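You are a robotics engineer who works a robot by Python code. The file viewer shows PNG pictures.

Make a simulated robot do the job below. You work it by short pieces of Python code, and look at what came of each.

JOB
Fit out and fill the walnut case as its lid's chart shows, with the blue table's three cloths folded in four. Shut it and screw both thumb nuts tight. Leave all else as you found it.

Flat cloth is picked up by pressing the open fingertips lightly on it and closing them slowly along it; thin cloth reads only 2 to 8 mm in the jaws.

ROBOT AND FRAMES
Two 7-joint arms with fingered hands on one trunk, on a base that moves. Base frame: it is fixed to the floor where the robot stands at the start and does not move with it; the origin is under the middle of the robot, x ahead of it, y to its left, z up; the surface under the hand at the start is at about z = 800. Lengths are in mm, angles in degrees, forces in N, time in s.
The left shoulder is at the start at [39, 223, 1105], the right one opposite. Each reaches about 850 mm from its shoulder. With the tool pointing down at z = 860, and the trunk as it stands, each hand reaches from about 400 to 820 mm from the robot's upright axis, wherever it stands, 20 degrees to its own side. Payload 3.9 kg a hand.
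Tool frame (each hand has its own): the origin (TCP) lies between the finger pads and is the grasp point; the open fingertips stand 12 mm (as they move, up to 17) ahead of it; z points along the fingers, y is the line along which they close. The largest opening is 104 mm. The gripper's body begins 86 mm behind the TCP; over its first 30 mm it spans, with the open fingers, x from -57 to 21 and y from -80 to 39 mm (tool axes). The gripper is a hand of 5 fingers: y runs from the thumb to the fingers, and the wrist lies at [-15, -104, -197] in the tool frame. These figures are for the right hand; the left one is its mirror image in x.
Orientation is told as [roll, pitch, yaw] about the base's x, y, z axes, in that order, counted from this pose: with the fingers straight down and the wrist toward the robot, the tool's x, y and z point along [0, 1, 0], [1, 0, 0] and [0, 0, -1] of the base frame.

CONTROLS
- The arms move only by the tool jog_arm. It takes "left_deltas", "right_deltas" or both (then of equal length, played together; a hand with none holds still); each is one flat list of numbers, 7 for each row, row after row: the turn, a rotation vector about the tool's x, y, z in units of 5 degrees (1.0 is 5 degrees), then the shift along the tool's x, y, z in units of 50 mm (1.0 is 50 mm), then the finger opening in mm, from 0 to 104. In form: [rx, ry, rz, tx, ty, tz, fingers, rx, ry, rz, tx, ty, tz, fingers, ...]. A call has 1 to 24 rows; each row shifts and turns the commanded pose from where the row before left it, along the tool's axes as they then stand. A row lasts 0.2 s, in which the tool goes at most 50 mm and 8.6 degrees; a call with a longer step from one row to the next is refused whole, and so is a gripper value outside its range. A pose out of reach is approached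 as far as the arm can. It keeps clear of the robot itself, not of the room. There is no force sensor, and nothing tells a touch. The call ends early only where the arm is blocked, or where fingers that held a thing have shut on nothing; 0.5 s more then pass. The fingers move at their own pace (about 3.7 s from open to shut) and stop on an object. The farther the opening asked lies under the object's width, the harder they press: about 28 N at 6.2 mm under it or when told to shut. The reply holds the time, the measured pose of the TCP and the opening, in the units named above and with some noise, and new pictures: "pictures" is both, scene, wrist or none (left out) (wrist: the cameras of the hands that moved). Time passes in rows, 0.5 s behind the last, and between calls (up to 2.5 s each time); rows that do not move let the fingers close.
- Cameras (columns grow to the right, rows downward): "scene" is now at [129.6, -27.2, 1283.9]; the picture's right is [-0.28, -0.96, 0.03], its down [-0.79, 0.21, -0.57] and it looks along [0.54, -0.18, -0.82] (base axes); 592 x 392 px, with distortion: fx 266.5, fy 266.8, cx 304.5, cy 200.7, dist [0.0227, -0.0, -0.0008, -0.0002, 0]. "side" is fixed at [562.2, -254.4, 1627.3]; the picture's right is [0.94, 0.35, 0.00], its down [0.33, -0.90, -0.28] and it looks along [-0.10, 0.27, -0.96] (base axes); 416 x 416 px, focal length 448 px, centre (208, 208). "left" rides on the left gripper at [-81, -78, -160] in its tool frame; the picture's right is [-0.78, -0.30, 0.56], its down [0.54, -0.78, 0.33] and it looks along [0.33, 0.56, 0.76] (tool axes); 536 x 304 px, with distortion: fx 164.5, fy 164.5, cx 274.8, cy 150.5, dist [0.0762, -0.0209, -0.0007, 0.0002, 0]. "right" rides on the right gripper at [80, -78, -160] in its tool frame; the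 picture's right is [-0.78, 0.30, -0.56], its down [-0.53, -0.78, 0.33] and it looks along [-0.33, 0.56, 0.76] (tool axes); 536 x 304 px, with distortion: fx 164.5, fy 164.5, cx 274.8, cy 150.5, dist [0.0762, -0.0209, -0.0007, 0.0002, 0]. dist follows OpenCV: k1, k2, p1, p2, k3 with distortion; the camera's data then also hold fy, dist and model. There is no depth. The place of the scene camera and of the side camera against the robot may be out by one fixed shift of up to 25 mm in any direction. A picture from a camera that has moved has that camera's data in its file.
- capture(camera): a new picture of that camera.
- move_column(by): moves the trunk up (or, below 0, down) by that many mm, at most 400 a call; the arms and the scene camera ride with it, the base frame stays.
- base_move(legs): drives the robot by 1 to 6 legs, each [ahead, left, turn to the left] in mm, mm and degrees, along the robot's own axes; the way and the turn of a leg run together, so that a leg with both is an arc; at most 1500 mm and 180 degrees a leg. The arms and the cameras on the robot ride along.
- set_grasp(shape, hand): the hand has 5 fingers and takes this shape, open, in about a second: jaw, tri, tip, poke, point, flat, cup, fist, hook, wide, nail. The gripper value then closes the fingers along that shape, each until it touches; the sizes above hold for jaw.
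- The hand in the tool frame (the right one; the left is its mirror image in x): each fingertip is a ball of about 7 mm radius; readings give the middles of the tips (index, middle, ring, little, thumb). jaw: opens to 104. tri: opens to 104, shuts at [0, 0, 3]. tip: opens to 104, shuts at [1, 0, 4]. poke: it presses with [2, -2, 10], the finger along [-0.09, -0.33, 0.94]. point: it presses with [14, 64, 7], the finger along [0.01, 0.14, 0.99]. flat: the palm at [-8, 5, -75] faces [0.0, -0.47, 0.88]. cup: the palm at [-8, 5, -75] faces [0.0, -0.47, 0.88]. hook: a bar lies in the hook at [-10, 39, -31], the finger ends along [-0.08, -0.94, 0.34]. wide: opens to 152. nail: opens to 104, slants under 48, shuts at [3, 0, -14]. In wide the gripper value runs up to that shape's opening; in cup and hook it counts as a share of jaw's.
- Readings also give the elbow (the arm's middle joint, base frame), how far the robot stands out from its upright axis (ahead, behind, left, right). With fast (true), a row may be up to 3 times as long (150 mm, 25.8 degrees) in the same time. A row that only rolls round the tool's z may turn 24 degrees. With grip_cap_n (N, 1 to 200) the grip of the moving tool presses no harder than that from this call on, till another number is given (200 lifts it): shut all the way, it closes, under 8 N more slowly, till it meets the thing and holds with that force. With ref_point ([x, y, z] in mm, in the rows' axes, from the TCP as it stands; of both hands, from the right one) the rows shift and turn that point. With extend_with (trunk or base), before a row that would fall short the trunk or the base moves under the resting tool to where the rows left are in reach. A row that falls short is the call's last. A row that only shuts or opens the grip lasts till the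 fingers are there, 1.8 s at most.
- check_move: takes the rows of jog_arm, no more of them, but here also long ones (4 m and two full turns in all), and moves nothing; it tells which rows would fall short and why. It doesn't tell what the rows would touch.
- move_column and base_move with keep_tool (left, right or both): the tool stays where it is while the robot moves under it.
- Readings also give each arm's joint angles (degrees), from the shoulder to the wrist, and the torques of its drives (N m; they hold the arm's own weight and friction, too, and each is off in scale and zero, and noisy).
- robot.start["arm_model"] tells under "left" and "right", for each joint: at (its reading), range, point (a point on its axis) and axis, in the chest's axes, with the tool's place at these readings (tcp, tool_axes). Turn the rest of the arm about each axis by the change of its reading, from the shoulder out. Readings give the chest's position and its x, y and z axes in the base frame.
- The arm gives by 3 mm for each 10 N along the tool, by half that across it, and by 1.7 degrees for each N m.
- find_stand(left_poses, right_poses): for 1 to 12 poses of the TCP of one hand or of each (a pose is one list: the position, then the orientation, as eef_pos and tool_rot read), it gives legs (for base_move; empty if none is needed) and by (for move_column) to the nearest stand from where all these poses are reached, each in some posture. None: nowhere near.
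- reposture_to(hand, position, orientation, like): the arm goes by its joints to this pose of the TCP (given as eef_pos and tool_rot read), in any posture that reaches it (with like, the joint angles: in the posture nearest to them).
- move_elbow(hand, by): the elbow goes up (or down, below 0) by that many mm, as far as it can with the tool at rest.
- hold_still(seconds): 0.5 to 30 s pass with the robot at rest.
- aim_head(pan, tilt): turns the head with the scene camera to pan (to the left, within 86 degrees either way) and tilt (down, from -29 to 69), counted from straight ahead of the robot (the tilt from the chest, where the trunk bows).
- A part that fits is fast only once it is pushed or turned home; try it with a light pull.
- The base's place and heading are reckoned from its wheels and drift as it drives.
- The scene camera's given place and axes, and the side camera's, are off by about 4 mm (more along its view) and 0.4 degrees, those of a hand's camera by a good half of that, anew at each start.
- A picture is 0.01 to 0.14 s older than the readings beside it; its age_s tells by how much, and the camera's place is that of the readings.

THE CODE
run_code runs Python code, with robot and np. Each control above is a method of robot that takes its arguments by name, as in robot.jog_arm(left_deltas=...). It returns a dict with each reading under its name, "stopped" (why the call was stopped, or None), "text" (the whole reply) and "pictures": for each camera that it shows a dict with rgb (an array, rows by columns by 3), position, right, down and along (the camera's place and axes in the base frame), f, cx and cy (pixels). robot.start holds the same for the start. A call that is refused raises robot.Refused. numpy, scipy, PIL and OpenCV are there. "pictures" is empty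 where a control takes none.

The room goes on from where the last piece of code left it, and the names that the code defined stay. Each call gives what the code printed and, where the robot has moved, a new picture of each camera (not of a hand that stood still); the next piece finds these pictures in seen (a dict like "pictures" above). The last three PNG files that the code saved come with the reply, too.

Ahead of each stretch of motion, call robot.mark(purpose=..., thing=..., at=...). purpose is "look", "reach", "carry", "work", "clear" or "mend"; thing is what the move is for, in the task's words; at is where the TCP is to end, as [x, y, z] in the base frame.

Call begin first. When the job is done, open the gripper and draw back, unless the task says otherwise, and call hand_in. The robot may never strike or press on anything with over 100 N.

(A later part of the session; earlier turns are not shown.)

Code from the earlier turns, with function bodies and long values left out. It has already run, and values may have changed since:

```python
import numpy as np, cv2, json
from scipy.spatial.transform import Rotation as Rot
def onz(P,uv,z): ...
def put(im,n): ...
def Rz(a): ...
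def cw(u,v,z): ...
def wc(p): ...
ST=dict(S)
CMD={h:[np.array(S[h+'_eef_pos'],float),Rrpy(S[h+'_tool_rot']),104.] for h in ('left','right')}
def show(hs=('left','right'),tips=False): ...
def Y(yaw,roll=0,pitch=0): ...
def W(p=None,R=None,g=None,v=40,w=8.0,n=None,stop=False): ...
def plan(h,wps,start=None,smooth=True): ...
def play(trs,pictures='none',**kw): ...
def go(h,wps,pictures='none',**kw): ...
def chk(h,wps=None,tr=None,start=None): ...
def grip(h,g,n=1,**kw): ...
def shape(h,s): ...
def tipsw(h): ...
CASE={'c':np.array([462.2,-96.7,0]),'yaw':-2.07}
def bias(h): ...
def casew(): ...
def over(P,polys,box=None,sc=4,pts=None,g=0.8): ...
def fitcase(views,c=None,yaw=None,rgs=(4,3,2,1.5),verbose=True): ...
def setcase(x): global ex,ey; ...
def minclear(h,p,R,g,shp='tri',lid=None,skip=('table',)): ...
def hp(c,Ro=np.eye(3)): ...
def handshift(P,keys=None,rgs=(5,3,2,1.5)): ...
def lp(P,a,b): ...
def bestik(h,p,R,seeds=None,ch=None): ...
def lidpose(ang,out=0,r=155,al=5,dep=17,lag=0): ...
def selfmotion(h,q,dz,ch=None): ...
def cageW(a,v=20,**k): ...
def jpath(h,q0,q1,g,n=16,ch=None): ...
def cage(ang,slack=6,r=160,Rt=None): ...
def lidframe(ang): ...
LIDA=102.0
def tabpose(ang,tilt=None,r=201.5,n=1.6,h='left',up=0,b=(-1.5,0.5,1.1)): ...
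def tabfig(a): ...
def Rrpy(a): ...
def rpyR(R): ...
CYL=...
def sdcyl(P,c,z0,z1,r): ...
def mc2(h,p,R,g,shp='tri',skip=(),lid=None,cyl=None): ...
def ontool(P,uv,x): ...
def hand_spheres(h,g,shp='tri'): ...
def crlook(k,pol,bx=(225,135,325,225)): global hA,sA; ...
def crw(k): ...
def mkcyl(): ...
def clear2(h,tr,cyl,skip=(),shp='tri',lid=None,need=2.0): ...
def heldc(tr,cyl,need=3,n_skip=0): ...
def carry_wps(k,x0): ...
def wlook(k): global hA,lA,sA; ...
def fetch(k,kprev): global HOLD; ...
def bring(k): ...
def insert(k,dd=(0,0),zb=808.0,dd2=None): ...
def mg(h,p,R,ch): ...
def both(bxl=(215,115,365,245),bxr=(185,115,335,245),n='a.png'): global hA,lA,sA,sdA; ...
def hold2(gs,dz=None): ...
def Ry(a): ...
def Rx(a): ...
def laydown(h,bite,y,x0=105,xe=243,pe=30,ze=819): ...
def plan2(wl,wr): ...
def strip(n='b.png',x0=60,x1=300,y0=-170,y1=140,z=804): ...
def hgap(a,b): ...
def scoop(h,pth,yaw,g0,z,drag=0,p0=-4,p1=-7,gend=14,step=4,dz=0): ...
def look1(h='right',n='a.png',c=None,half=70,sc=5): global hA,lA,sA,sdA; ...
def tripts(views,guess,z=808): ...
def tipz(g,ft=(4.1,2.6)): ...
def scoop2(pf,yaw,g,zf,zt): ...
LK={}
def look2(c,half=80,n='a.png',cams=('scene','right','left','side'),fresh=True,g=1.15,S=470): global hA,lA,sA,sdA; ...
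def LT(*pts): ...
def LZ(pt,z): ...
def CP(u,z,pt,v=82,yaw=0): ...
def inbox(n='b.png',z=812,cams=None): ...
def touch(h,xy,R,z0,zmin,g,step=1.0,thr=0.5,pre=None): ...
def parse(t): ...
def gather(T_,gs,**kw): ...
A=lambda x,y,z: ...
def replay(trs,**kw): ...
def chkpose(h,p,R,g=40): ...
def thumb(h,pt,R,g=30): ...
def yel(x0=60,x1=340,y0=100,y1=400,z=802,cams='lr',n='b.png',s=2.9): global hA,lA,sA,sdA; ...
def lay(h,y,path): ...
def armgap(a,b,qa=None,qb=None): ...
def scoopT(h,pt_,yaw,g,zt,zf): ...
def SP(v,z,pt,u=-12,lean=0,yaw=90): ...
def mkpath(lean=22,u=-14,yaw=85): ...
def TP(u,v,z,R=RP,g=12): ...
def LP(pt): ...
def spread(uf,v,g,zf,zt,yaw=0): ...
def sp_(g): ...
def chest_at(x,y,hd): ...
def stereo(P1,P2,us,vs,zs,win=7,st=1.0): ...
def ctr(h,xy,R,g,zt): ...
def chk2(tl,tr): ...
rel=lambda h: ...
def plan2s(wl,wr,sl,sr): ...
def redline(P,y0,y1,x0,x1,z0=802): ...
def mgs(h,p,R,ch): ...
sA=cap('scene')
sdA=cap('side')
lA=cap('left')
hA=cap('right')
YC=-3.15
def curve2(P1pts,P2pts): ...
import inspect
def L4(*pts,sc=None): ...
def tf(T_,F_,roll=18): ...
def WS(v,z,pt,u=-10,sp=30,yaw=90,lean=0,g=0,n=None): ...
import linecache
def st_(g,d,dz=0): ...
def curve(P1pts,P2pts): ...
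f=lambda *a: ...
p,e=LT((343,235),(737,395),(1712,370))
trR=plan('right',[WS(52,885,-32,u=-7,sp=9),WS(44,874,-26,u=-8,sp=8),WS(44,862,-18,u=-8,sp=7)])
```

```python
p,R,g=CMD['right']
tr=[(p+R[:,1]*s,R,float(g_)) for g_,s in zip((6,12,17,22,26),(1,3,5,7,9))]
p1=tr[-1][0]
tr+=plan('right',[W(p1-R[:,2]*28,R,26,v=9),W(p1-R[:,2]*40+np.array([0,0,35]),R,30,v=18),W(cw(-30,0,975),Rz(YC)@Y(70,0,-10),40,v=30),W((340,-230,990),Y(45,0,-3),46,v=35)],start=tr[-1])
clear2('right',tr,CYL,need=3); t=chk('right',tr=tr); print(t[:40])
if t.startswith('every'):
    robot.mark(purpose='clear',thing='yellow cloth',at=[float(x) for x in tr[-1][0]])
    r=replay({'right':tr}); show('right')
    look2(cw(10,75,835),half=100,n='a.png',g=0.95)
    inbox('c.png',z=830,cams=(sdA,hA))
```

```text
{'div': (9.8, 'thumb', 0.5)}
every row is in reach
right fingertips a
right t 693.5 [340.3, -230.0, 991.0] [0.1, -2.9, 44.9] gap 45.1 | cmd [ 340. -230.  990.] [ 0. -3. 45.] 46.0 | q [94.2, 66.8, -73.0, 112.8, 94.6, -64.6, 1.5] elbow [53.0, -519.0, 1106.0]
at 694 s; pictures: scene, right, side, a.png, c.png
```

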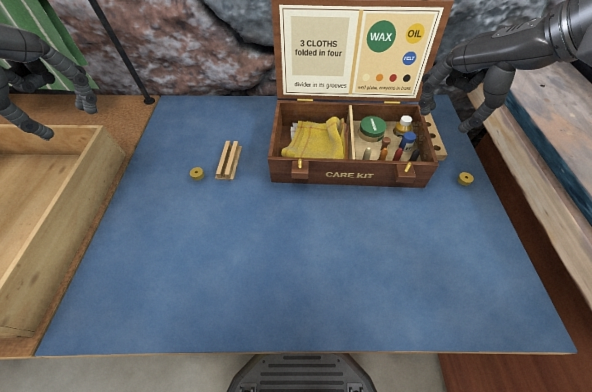

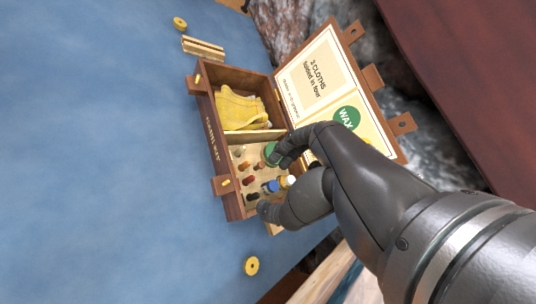

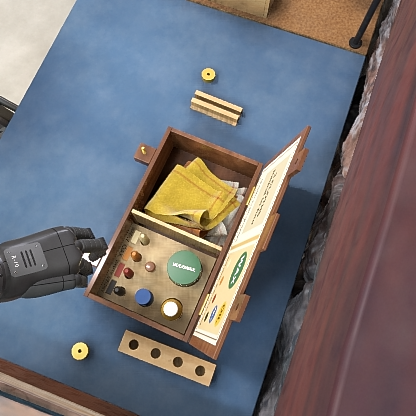

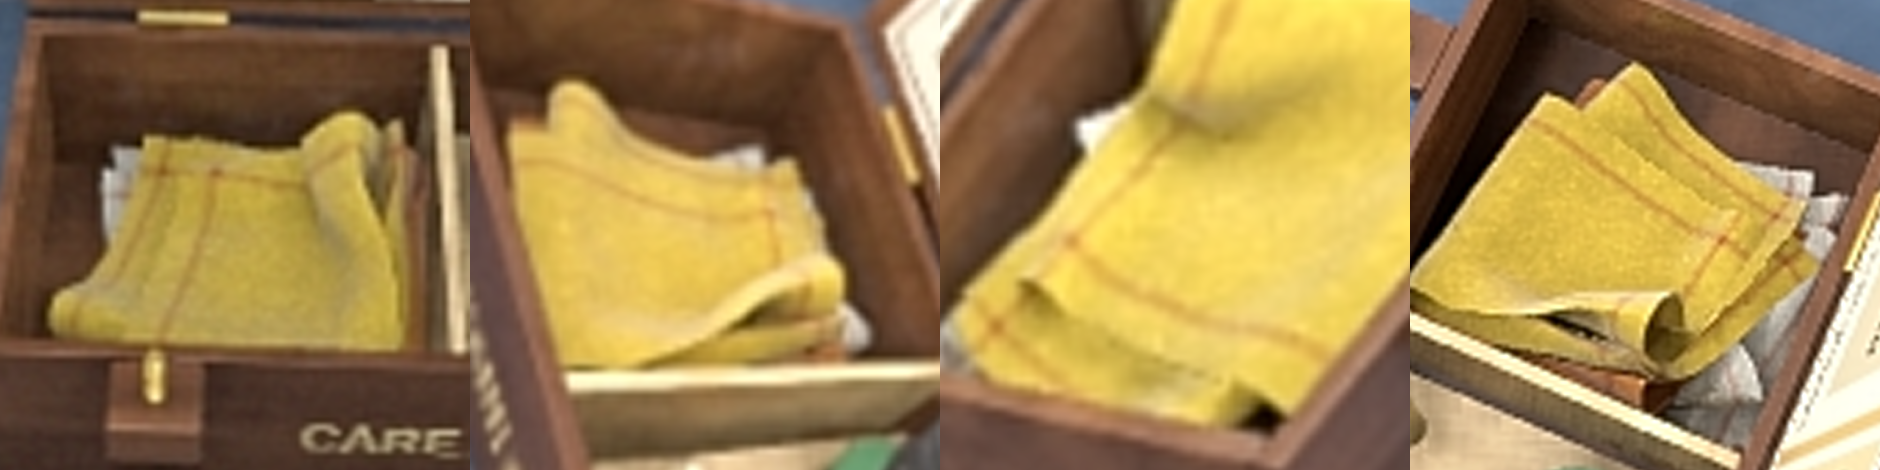

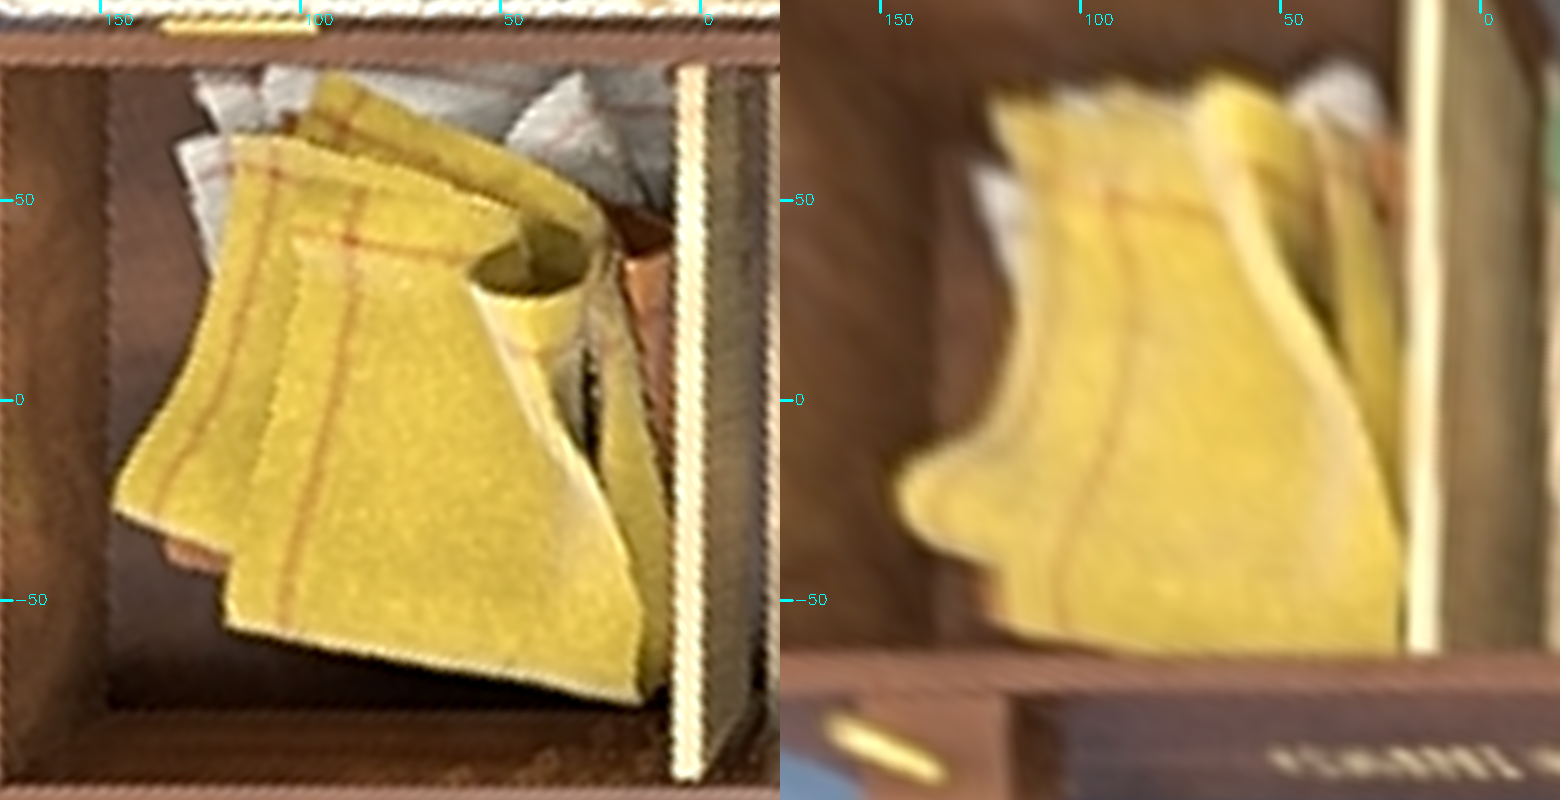

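```python
look2(cw(40,70,845),half=65,n='a.png',cams=('scene','right','side'),S=640,fresh=False,g=1.1)
LK1=dict(LK)
look2(cw(40,70,845),half=75,n='b.png',cams=('left',),S=800,fresh=False,g=1.4)
LK2=dict(LK); LK.clear(); LK.update(LK1)
```

```text
at 694 s; pictures: a.png, b.png
```

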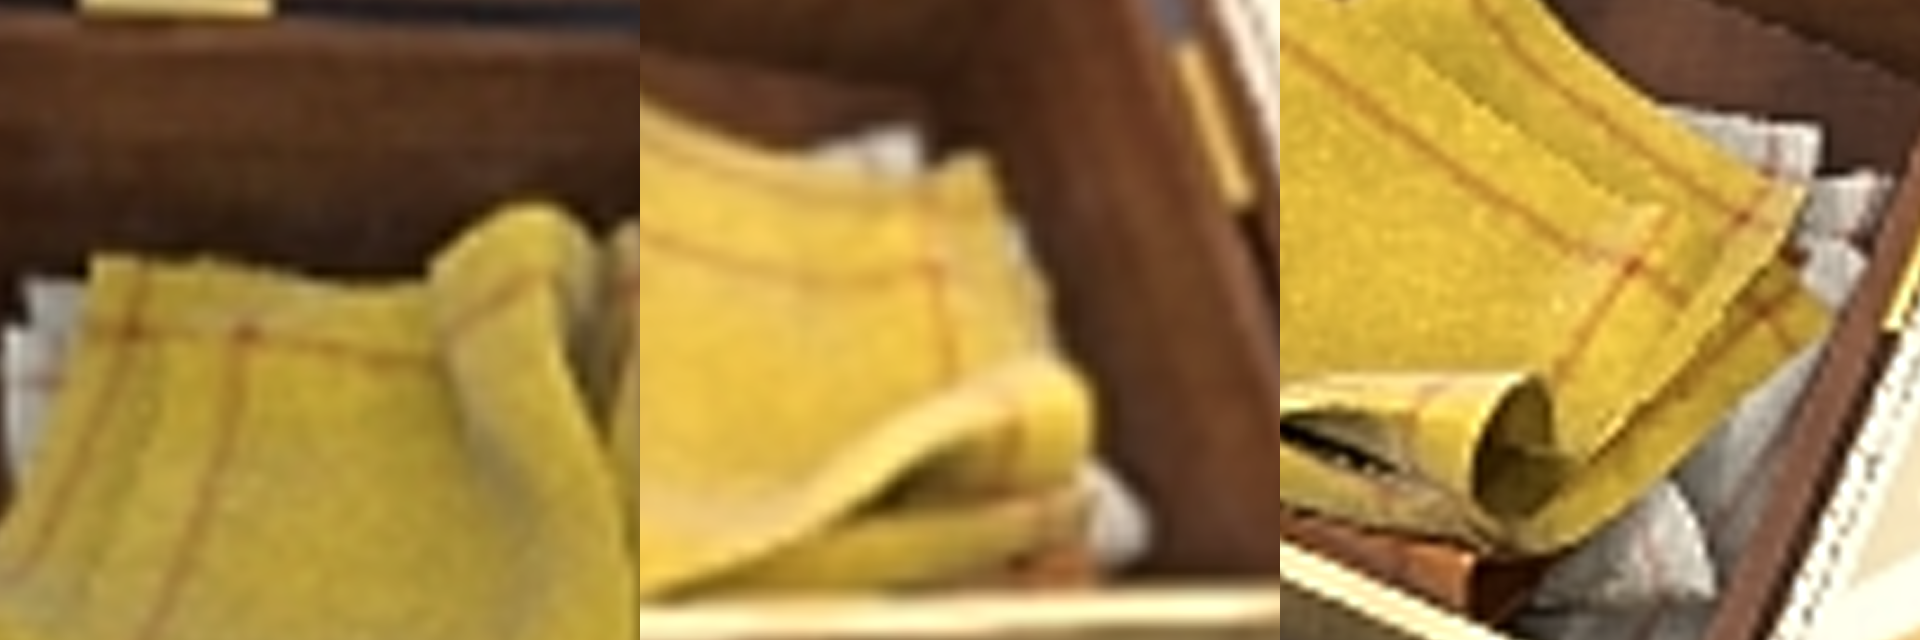

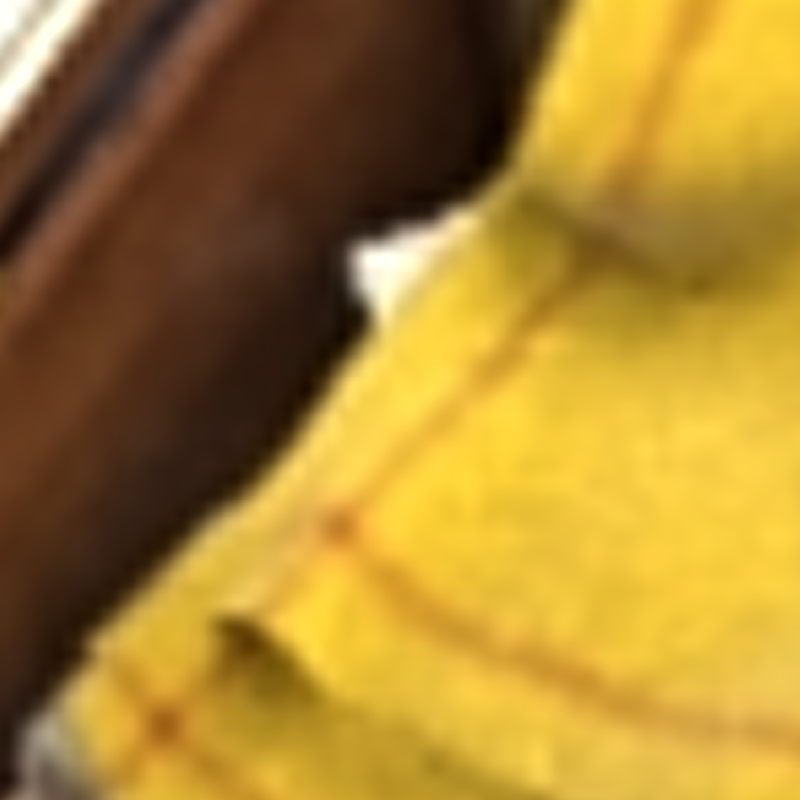

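```python
print('top cross',L4((247,332),(935,265),(1632,266),sc=(338,525)))
print('2nd cross',L4((135,331),(928,207),(1742,218),sc=(162,725)))
print('2nd corner',L4((92,257),(985,155),(1802,187)))
print('tube top',L4((530,205),(1050,360),(1505,388)))
print('tube line',L4((545,277),(1020,395),(1415,420)))
print('bottom corner',wc(LZ((1830,315),822)),wc(LZ((1830,315),828)))
```

```text
top cross (array([ 40.8,  84.4, 840.5]), 0.4)
2nd cross (array([ 56. , 107.3, 827.1]), 0.6)
2nd corner (array([ 66. , 115.1, 837.3]), 0.4)
tube top (array([ 31.1,  38.2, 880. ]), 2.3)
tube line (array([ 18.5,  30.2, 876.6]), 1.4)
bottom corner [ 80.8  96.5 822. ] [ 81.1  94.6 828. ]
at 694 s; pictures: none, as the robot has not moved
```

```python
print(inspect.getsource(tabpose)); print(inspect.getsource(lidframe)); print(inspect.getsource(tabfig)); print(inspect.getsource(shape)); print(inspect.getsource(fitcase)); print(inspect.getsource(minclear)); print(LIDA, CASE)
ks=sorted([k for k in linecache.cache if k.startswith('code')],key=lambda k:int(k[4:]))
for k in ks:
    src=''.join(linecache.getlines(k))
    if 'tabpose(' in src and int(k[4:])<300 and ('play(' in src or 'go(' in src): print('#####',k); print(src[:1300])
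print(fitcase([sA]),fitcase([sdA]),fitcase([lA]),fitcase([hA]))
```

```text
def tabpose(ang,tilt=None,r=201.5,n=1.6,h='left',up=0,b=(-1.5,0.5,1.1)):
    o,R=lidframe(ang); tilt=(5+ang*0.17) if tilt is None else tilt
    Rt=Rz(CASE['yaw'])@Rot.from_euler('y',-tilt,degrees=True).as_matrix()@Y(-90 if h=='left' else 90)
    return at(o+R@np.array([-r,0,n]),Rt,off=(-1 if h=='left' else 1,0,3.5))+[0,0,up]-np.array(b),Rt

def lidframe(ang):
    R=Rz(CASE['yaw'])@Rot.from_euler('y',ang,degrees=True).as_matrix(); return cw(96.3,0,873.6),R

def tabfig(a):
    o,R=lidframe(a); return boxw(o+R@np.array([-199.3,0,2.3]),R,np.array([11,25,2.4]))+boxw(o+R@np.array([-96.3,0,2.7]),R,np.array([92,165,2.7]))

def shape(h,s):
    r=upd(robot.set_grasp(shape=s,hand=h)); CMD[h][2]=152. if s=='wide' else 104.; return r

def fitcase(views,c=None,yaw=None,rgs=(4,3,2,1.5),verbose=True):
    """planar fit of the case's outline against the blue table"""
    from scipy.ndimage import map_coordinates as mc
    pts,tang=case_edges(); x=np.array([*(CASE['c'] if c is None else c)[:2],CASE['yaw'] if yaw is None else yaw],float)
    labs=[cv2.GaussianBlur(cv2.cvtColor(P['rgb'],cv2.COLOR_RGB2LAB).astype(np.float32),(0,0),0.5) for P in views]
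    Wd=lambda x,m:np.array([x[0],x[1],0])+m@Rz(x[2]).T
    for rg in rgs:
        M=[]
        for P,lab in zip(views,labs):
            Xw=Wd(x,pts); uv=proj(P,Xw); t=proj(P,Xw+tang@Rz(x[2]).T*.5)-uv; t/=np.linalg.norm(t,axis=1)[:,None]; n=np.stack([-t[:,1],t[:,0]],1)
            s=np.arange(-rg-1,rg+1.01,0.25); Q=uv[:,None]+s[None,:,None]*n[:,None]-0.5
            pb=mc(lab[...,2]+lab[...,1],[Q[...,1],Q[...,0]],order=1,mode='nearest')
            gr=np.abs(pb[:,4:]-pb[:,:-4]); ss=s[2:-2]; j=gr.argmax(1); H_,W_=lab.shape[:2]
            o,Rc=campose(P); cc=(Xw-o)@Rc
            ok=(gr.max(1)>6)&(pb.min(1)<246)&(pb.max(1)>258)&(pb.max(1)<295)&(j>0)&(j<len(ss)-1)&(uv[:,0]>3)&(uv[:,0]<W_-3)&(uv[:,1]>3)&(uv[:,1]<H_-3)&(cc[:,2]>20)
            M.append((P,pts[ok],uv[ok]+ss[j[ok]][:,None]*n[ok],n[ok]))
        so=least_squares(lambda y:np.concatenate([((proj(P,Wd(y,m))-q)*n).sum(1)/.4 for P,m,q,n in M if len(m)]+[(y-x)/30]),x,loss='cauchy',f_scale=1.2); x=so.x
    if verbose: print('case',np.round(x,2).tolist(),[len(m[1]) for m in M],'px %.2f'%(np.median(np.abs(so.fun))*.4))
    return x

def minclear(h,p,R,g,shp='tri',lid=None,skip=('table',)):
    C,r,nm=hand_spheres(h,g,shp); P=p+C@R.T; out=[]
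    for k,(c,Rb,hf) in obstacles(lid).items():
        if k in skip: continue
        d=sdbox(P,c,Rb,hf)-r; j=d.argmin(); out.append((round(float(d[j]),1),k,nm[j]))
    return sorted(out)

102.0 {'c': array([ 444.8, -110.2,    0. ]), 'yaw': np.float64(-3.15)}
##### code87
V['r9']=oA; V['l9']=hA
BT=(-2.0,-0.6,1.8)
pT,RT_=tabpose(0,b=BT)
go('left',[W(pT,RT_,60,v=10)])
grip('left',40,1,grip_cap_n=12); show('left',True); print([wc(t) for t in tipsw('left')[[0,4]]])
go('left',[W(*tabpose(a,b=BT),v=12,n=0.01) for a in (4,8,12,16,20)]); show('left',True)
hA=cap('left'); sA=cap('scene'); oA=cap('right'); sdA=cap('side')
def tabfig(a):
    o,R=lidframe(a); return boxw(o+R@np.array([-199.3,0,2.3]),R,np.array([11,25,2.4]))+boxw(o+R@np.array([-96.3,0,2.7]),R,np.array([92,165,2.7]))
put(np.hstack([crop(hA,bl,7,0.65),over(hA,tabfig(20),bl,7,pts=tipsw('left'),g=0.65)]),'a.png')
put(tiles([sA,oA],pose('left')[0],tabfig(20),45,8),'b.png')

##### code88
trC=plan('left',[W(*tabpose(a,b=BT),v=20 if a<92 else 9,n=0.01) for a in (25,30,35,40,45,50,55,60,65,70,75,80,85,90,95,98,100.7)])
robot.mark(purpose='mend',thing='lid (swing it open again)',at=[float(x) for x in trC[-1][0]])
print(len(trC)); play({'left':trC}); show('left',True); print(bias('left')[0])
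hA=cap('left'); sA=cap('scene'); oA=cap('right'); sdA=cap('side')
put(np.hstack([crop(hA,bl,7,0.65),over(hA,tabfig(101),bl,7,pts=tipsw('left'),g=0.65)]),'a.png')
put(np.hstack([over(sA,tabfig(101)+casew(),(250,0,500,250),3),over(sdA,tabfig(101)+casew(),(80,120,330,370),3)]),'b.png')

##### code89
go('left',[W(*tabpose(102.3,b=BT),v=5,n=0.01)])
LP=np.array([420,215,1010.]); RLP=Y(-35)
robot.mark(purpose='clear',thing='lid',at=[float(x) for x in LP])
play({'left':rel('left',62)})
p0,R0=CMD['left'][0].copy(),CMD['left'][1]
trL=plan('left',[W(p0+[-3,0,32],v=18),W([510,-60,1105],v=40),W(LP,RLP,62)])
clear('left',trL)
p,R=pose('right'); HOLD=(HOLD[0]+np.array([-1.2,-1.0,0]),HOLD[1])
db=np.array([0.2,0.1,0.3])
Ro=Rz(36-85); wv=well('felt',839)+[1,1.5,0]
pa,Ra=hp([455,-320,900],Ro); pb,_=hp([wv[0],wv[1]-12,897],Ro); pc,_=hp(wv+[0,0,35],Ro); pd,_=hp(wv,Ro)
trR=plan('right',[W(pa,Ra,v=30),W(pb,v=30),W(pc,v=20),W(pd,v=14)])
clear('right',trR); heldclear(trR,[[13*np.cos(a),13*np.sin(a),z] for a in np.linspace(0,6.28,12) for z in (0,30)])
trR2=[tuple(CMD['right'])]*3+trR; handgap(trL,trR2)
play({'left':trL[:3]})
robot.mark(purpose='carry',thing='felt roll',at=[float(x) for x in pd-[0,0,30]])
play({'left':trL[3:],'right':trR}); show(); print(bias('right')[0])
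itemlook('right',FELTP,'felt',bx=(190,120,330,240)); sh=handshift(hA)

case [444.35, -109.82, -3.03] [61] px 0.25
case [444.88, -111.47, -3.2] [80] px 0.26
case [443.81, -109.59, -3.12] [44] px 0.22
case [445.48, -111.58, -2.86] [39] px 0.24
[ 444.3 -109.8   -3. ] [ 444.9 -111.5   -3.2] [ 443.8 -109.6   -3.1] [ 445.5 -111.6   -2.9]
at 694 s; pictures: none, as the robot has not moved
```

```python
setcase(np.array([444.3,-110.0,-3.08])); YC=-3.08; print(CASE)
def TP(a,**k): return tabpose(a,tilt=5+45*a/102,b=(0.4,0.5,-0.6),**k)
pT,RTb=TP(102); zT=RTb[:,2]; print(pT,rpyR(RTb))
st0=(CMD['left'][0],CMD['left'][1],104.)
trA=plan('left',[W((400,150,1075),Ry(-20)@Y(-60),84,v=40),W(pT-zT*75+[0,12,0],RTb,74,v=35),W(pT-zT*22,RTb,72,v=20)],start=st0)
trC=plan('left',[W(*TP(a),40,v=20,n=0.01) for a in (96,90,80,70,60,50,40,30,20,10,4,0)],start=(pT,RTb,40.))
print(len(trA),len(trC)); print(chk('left',tr=trA+[(pT,RTb,72.)])[:200]); print(chk('left',tr=trA[::3]+[(pT,RTb,72.)]+trC[::2]+[trC[-1]])[:200])
clear2('left',trA+[(pT,RTb,72.)],CYL,shp='tip',need=-99)
for a in (102,90,60,30,10,0): print(a,mc2('left',*TP(a),50,'tip',lid=a)[:4])
qa=np.array(ST['left_joint angles']); qb=np.array(ST['right_joint angles'])
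print([armgap(t,CMD['right'],qa,qb)[0] for t in trC[::2]+[trC[-1]]])
put(np.hstack([over(sA,tabfig(102)+casew(),(250,0,500,250),3),over(sdA,tabfig(102)+casew(),(80,120,330,370),3)]),'b.png')
```

```text
{'c': array([ 444.3, -110. ,    0. ]), 'yaw': np.float64(-3.08)}
[ 581.4 -117.9 1074. ] [ 50.    0.  -93.1]
18 20
every row is in reach
left fingertips at the last pose, as now bent (base frame): [[578.0, -146.0, 1063.0], [589.0, -148.0, 1076.0], [556.0, -109.0, 1127.0], [559.0, -108.0, 1141.0], [586.0, -87.0, 10
every row is in reach
left fingertips at the last pose, as now bent (base frame): [[330.0, -133.0, 873.0], [347.0, -135.0, 875.0], [360.0, -98.0, 935.0], [372.0, -98.0, 943.0], [342.0, -73.0, 875.0]]
{'lugs': (-9.8, 'finger', 18.5), 'lid': (7.8, 'finger', 18.5)}
102 [(-9.8, 'lugs', 'finger'), (7.8, 'lid', 'finger'), (60.3, 'beam', 'curled'), (79.5, 'wall', 'thumb')]
90 [(-10.1, 'lugs', 'finger'), (7.7, 'lid', 'finger'), (96.3, 'beam', 'curled'), (118.3, 'wall', 'curled')]
60 [(-11.2, 'lugs', 'thumb'), (7.0, 'lid', 'finger'), (173.8, 'div', 'finger'), (180.0, 'studR', 'finger')]
30 [(-11.1, 'lugs', 'thumb'), (6.3, 'lid', 'finger'), (91.4, 'studR', 'finger'), (92.0, 'studL', 'thumb')]
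10 [(-11.1, 'lugs', 'thumb'), (6.0, 'lid', 'finger'), (31.5, 'front', 'finger'), (42.7, 'div', 'finger')]
0 [(-11.2, 'lugs', 'thumb'), (5.6, 'lid', 'thumb'), (5.8, 'front', 'thumb'), (24.8, 'div', 'finger')]
[140, 121, 98, 72, 47, 28, 23, 30, 43, 54, 56]
at 694 s; pictures: scene, side, b.png
```

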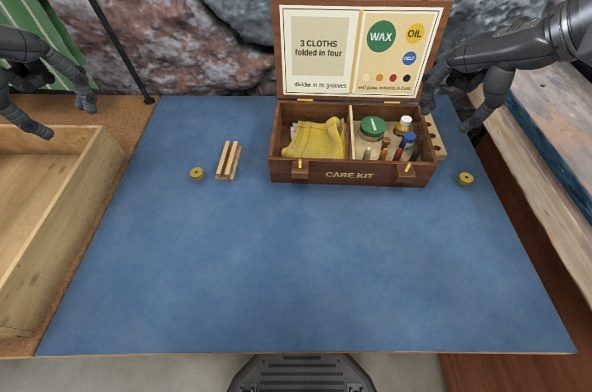

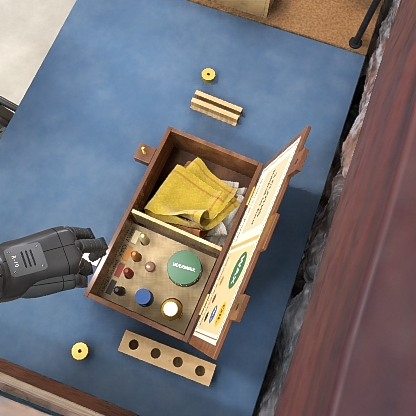

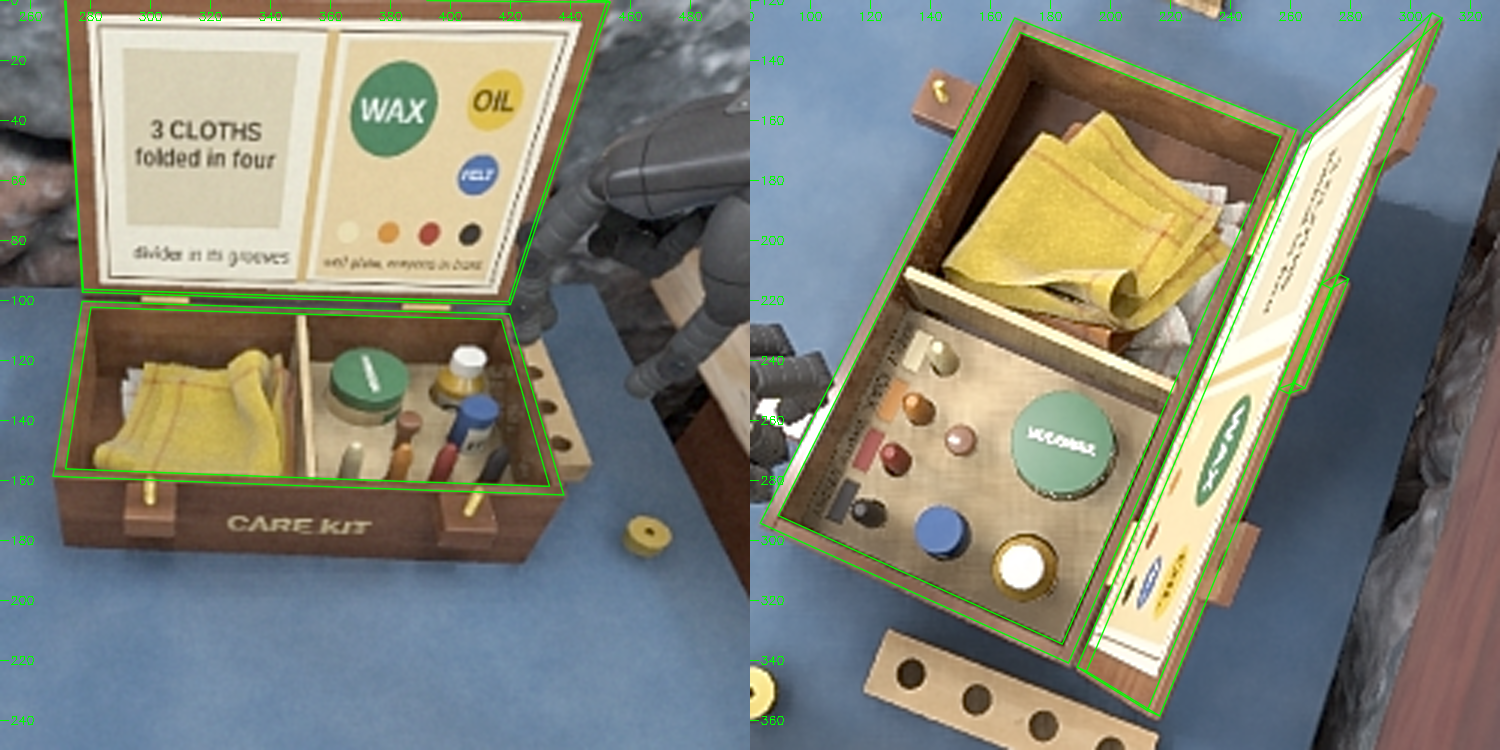

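```python
trR=plan('right',[W((352,-320,960),Y(45,0,0),50,v=30),W((358,-355,895),Y(45,0,0),50,v=25)])
clear2('right',trR,CYL); print(mc2('right',np.array([361,-359,813.]),Y(45),50)[:4])
t=chk2(trA,trR); print(t[:30]); assert t.startswith('every')
robot.mark(purpose='reach',thing='lid: its tab',at=[float(x) for x in pT.round()])
shape('left','tip')
r=play({'left':trA,'right':trR}); show(tips=True)
look2(pT,half=60,n='a.png',cams=('left','side'),S=640)
put(np.hstack([over(lA,tabfig(102),(190,110,370,260),5,pts=tipsw('left'),g=0.8)]),'b.png')
```

```text
{}
[(18.3, 'rack', 'finger'), (33.6, 'rtable', 'thumb'), (37.3, 'rwall', 'finger'), (51.3, 'front', 'finger')]
every row is in reach
left fin
left t 699.1 [565.4, -116.6, 1086.7] [49.8, -0.1, -93.0] gap 72.3 | cmd [ 564.6 -117.  1088.1] [ 50.    0.  -93.1] 72.0 | q [105.8, 3.7, -82.4, 55.2, 87.1, -43.5, -55.7] elbow [233.0, 221.0, 1161.0]
   tips [[0.5, 42.8, 3.7], [9.1, -3.5, -47.0], [25.6, -7.1, -55.4], [36.4, -7.6, -61.4], [0.8, -43.9, 3.3]] torques [18.92, 1.79, 5.91, 0.21, 0.01, 1.04, 0.03]
right t 699.1 [358.7, -355.3, 896.2] [-0.1, 0.0, 45.0] gap 48.5 | cmd [ 358. -355.  895.] [ 0.  0. 45.] 50.0 | q [83.9, 75.4, -76.8, 99.2, 102.3, -57.9, -26.1] elbow [7.0, -538.0, 1086.0]
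   tips [[8.8, 31.4, 3.7], [-7.8, 32.0, 3.7], [-24.9, -7.0, -55.2], [-37.6, -8.0, -61.8], [0.2, -32.3, 3.1]] torques [9.83, 2.8, 9.5, 0.67, 0.42, 0.68, -0.02]
at 699 s; pictures: scene, right, left, side, a.png, b.png
```

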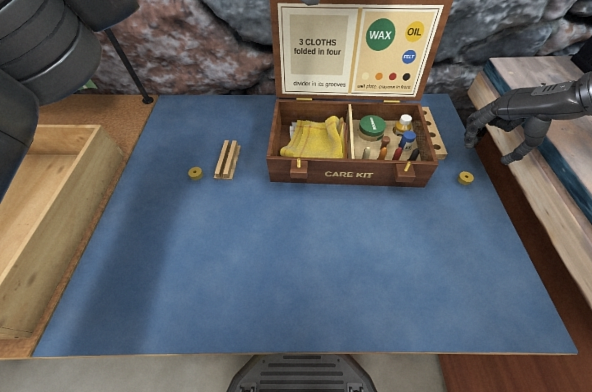

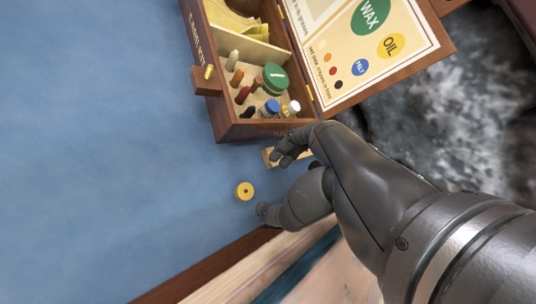

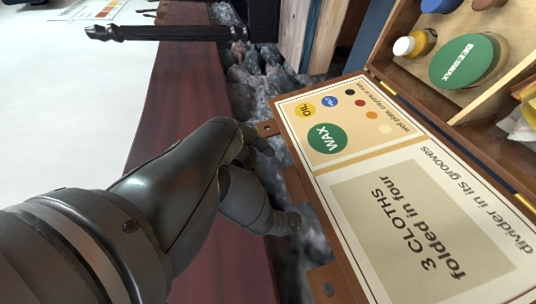

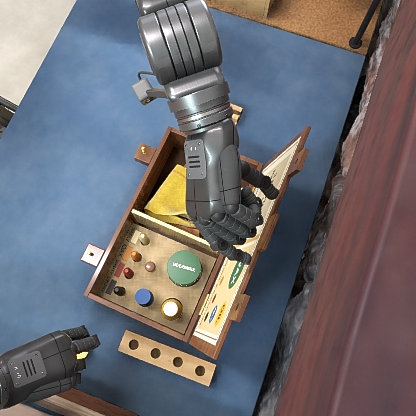

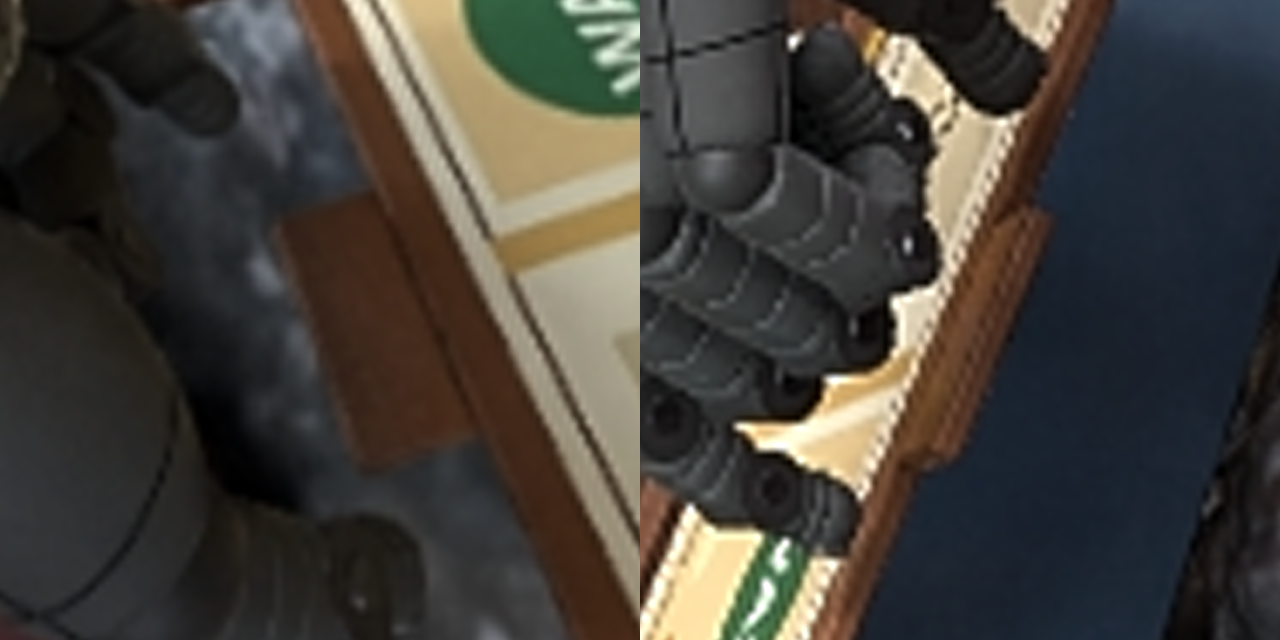

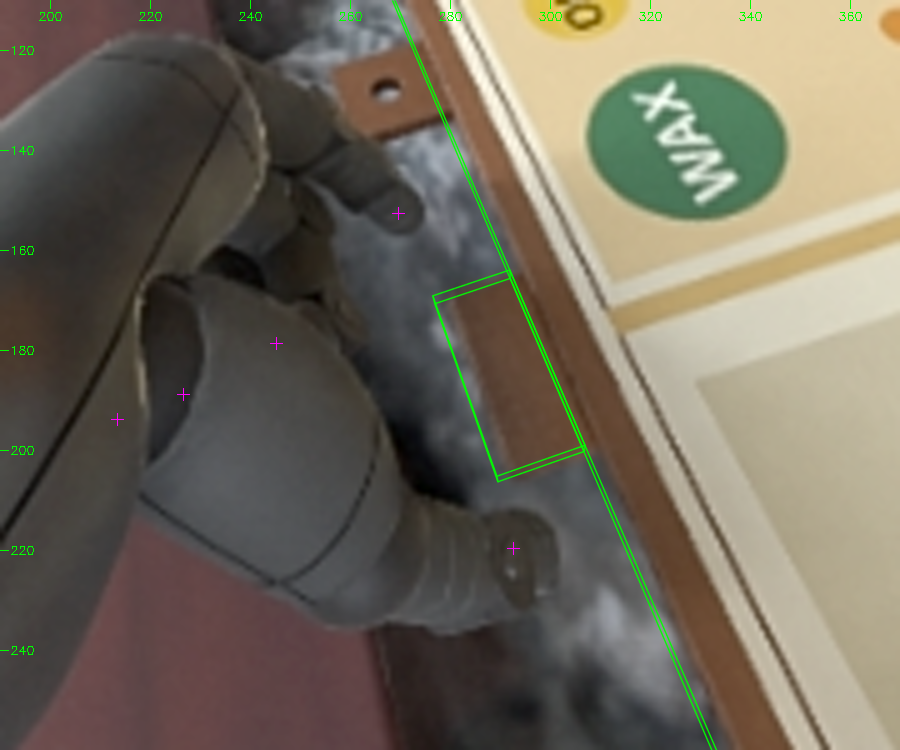

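```python
o_,Rl_=lidframe(102)
def inlid(p): return ((p-o_)@Rl_).round(1)
for nm,pts in (('+v outer',((365,475),(1030,206))),('+v outer b',((365,475),(1048,212))),('-v outer',((275,222),(925,460))),('-v outer b',((275,222),(945,462)))):
    p,e=LT(*pts); print(nm,inlid(p),round(float(e),2))
# rays onto the lid's under face
P,M=LK[0]
def onlid(q,n=0.0):
    uv=M@np.array([q[0],q[1],1.])+0.5; a=onz(P,uv,1000.); c=np.array(P['position']); d=a-c; t=((o_+Rl_[:,2]*n-c)@Rl_[:,2])/(d@Rl_[:,2]); return inlid(c+t*d)
for n in (0,3): print(n,[onlid(q,n) for q in ((277,224),(367,475),(375,193),(475,435),(290,0),(560,640))])
print([inlid(q) for q in tipsw('left')[[0,4]]], inlid(pT))
```

```text
+v outer [-205.9   25.8    2.7] 0.81
+v outer b [-206.    25.5    6. ] 0.28
-v outer [-205.2  -26.1    2.7] 1.14
-v outer b [-205.5  -25.9    5.6] 0.06
0 [array([-204.7,  -22.4,   -0. ]), array([-205.2,   27.6,   -0. ]), array([-184.9,  -22. ,   -0. ]), array([-185.8,   27.2,   -0. ]), array([-185.1,  -73.6,    0. ]), array([-186.5,   59.5,    0. ])]
3 [array([-204.5,  -23.9,    3. ]), array([-205. ,   26.8,    3. ]), array([-184.4,  -23.5,    3. ]), array([-185.3,   26.5,    3. ]), array([-184.6,  -75.9,    3. ]), array([-186. ,   59.3,    3. ])]
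[array([-212.4,  -42.9,  -16.3]), array([-212.7,   43.8,  -16.6])] [-204.5   -0.5   -1.5]
at 699 s; pictures: none, as the robot has not moved
```

```python
def TP2(a,tilt=None):
    tilt=5+45*a/102 if tilt is None else tilt
    Rl=Rz(YC)@Rot.from_euler('y',a,degrees=True).as_matrix(); X=cw(95.4,0.3,871.6)+Rl@np.array([-104.2-95.4,0,875.9-871.6])
    Rt=Rz(YC)@Rot.from_euler('y',-tilt,degrees=True).as_matrix()@Y(-90)
    return X-Rt@np.array([0.6,0,3.5])-np.array([0.6,0.4,-1.0]),Rt
pT,RTb=TP2(102); print(inlid(pT))
r=go('left',[W(pT,RTb,66,v=9)]); print([inlid(q) for q in tipsw('left')[[0,4]]])
robot.mark(purpose='work',thing='lid: shut it',at=[float(x) for x in TP2(0)[0].round()])
r=grip('left',40,1,grip_cap_n=11); show('left',tips=True); print([inlid(q) for q in tipsw('left')[[0,4]]])
look2(pT,half=50,n='a.png',cams=('left','side'),S=640,g=0.8)
```

```text
[-199.4   -0.1   -0.3]
[array([-197.2,  -40.2,    4.4]), array([-197.5,   41.5,    3.4])]
left t 701.6 [581.9, -117.3, 1067.8] [49.7, 0.0, -93.0] gap 42.7 | cmd [ 581.6 -117.5 1068.7] [ 50.    0.  -93.1] 40 | q [103.3, 1.4, -81.3, 49.6, 88.2, -42.4, -61.0] elbow [235.0, 208.0, 1148.0]
   tips [[-0.1, 28.0, 4.3], [8.7, -4.1, -53.3], [24.4, -7.2, -60.1], [35.8, -6.7, -66.8], [0.0, -30.6, 2.9]] torques [19.22, 0.83, 5.31, 0.53, 0.1, 1.27, 0.04]
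[array([-196.5,  -27.9,    4. ]), array([-197.2,   30.7,    2.7])]
at 702 s; pictures: scene, left, side, a.png
```

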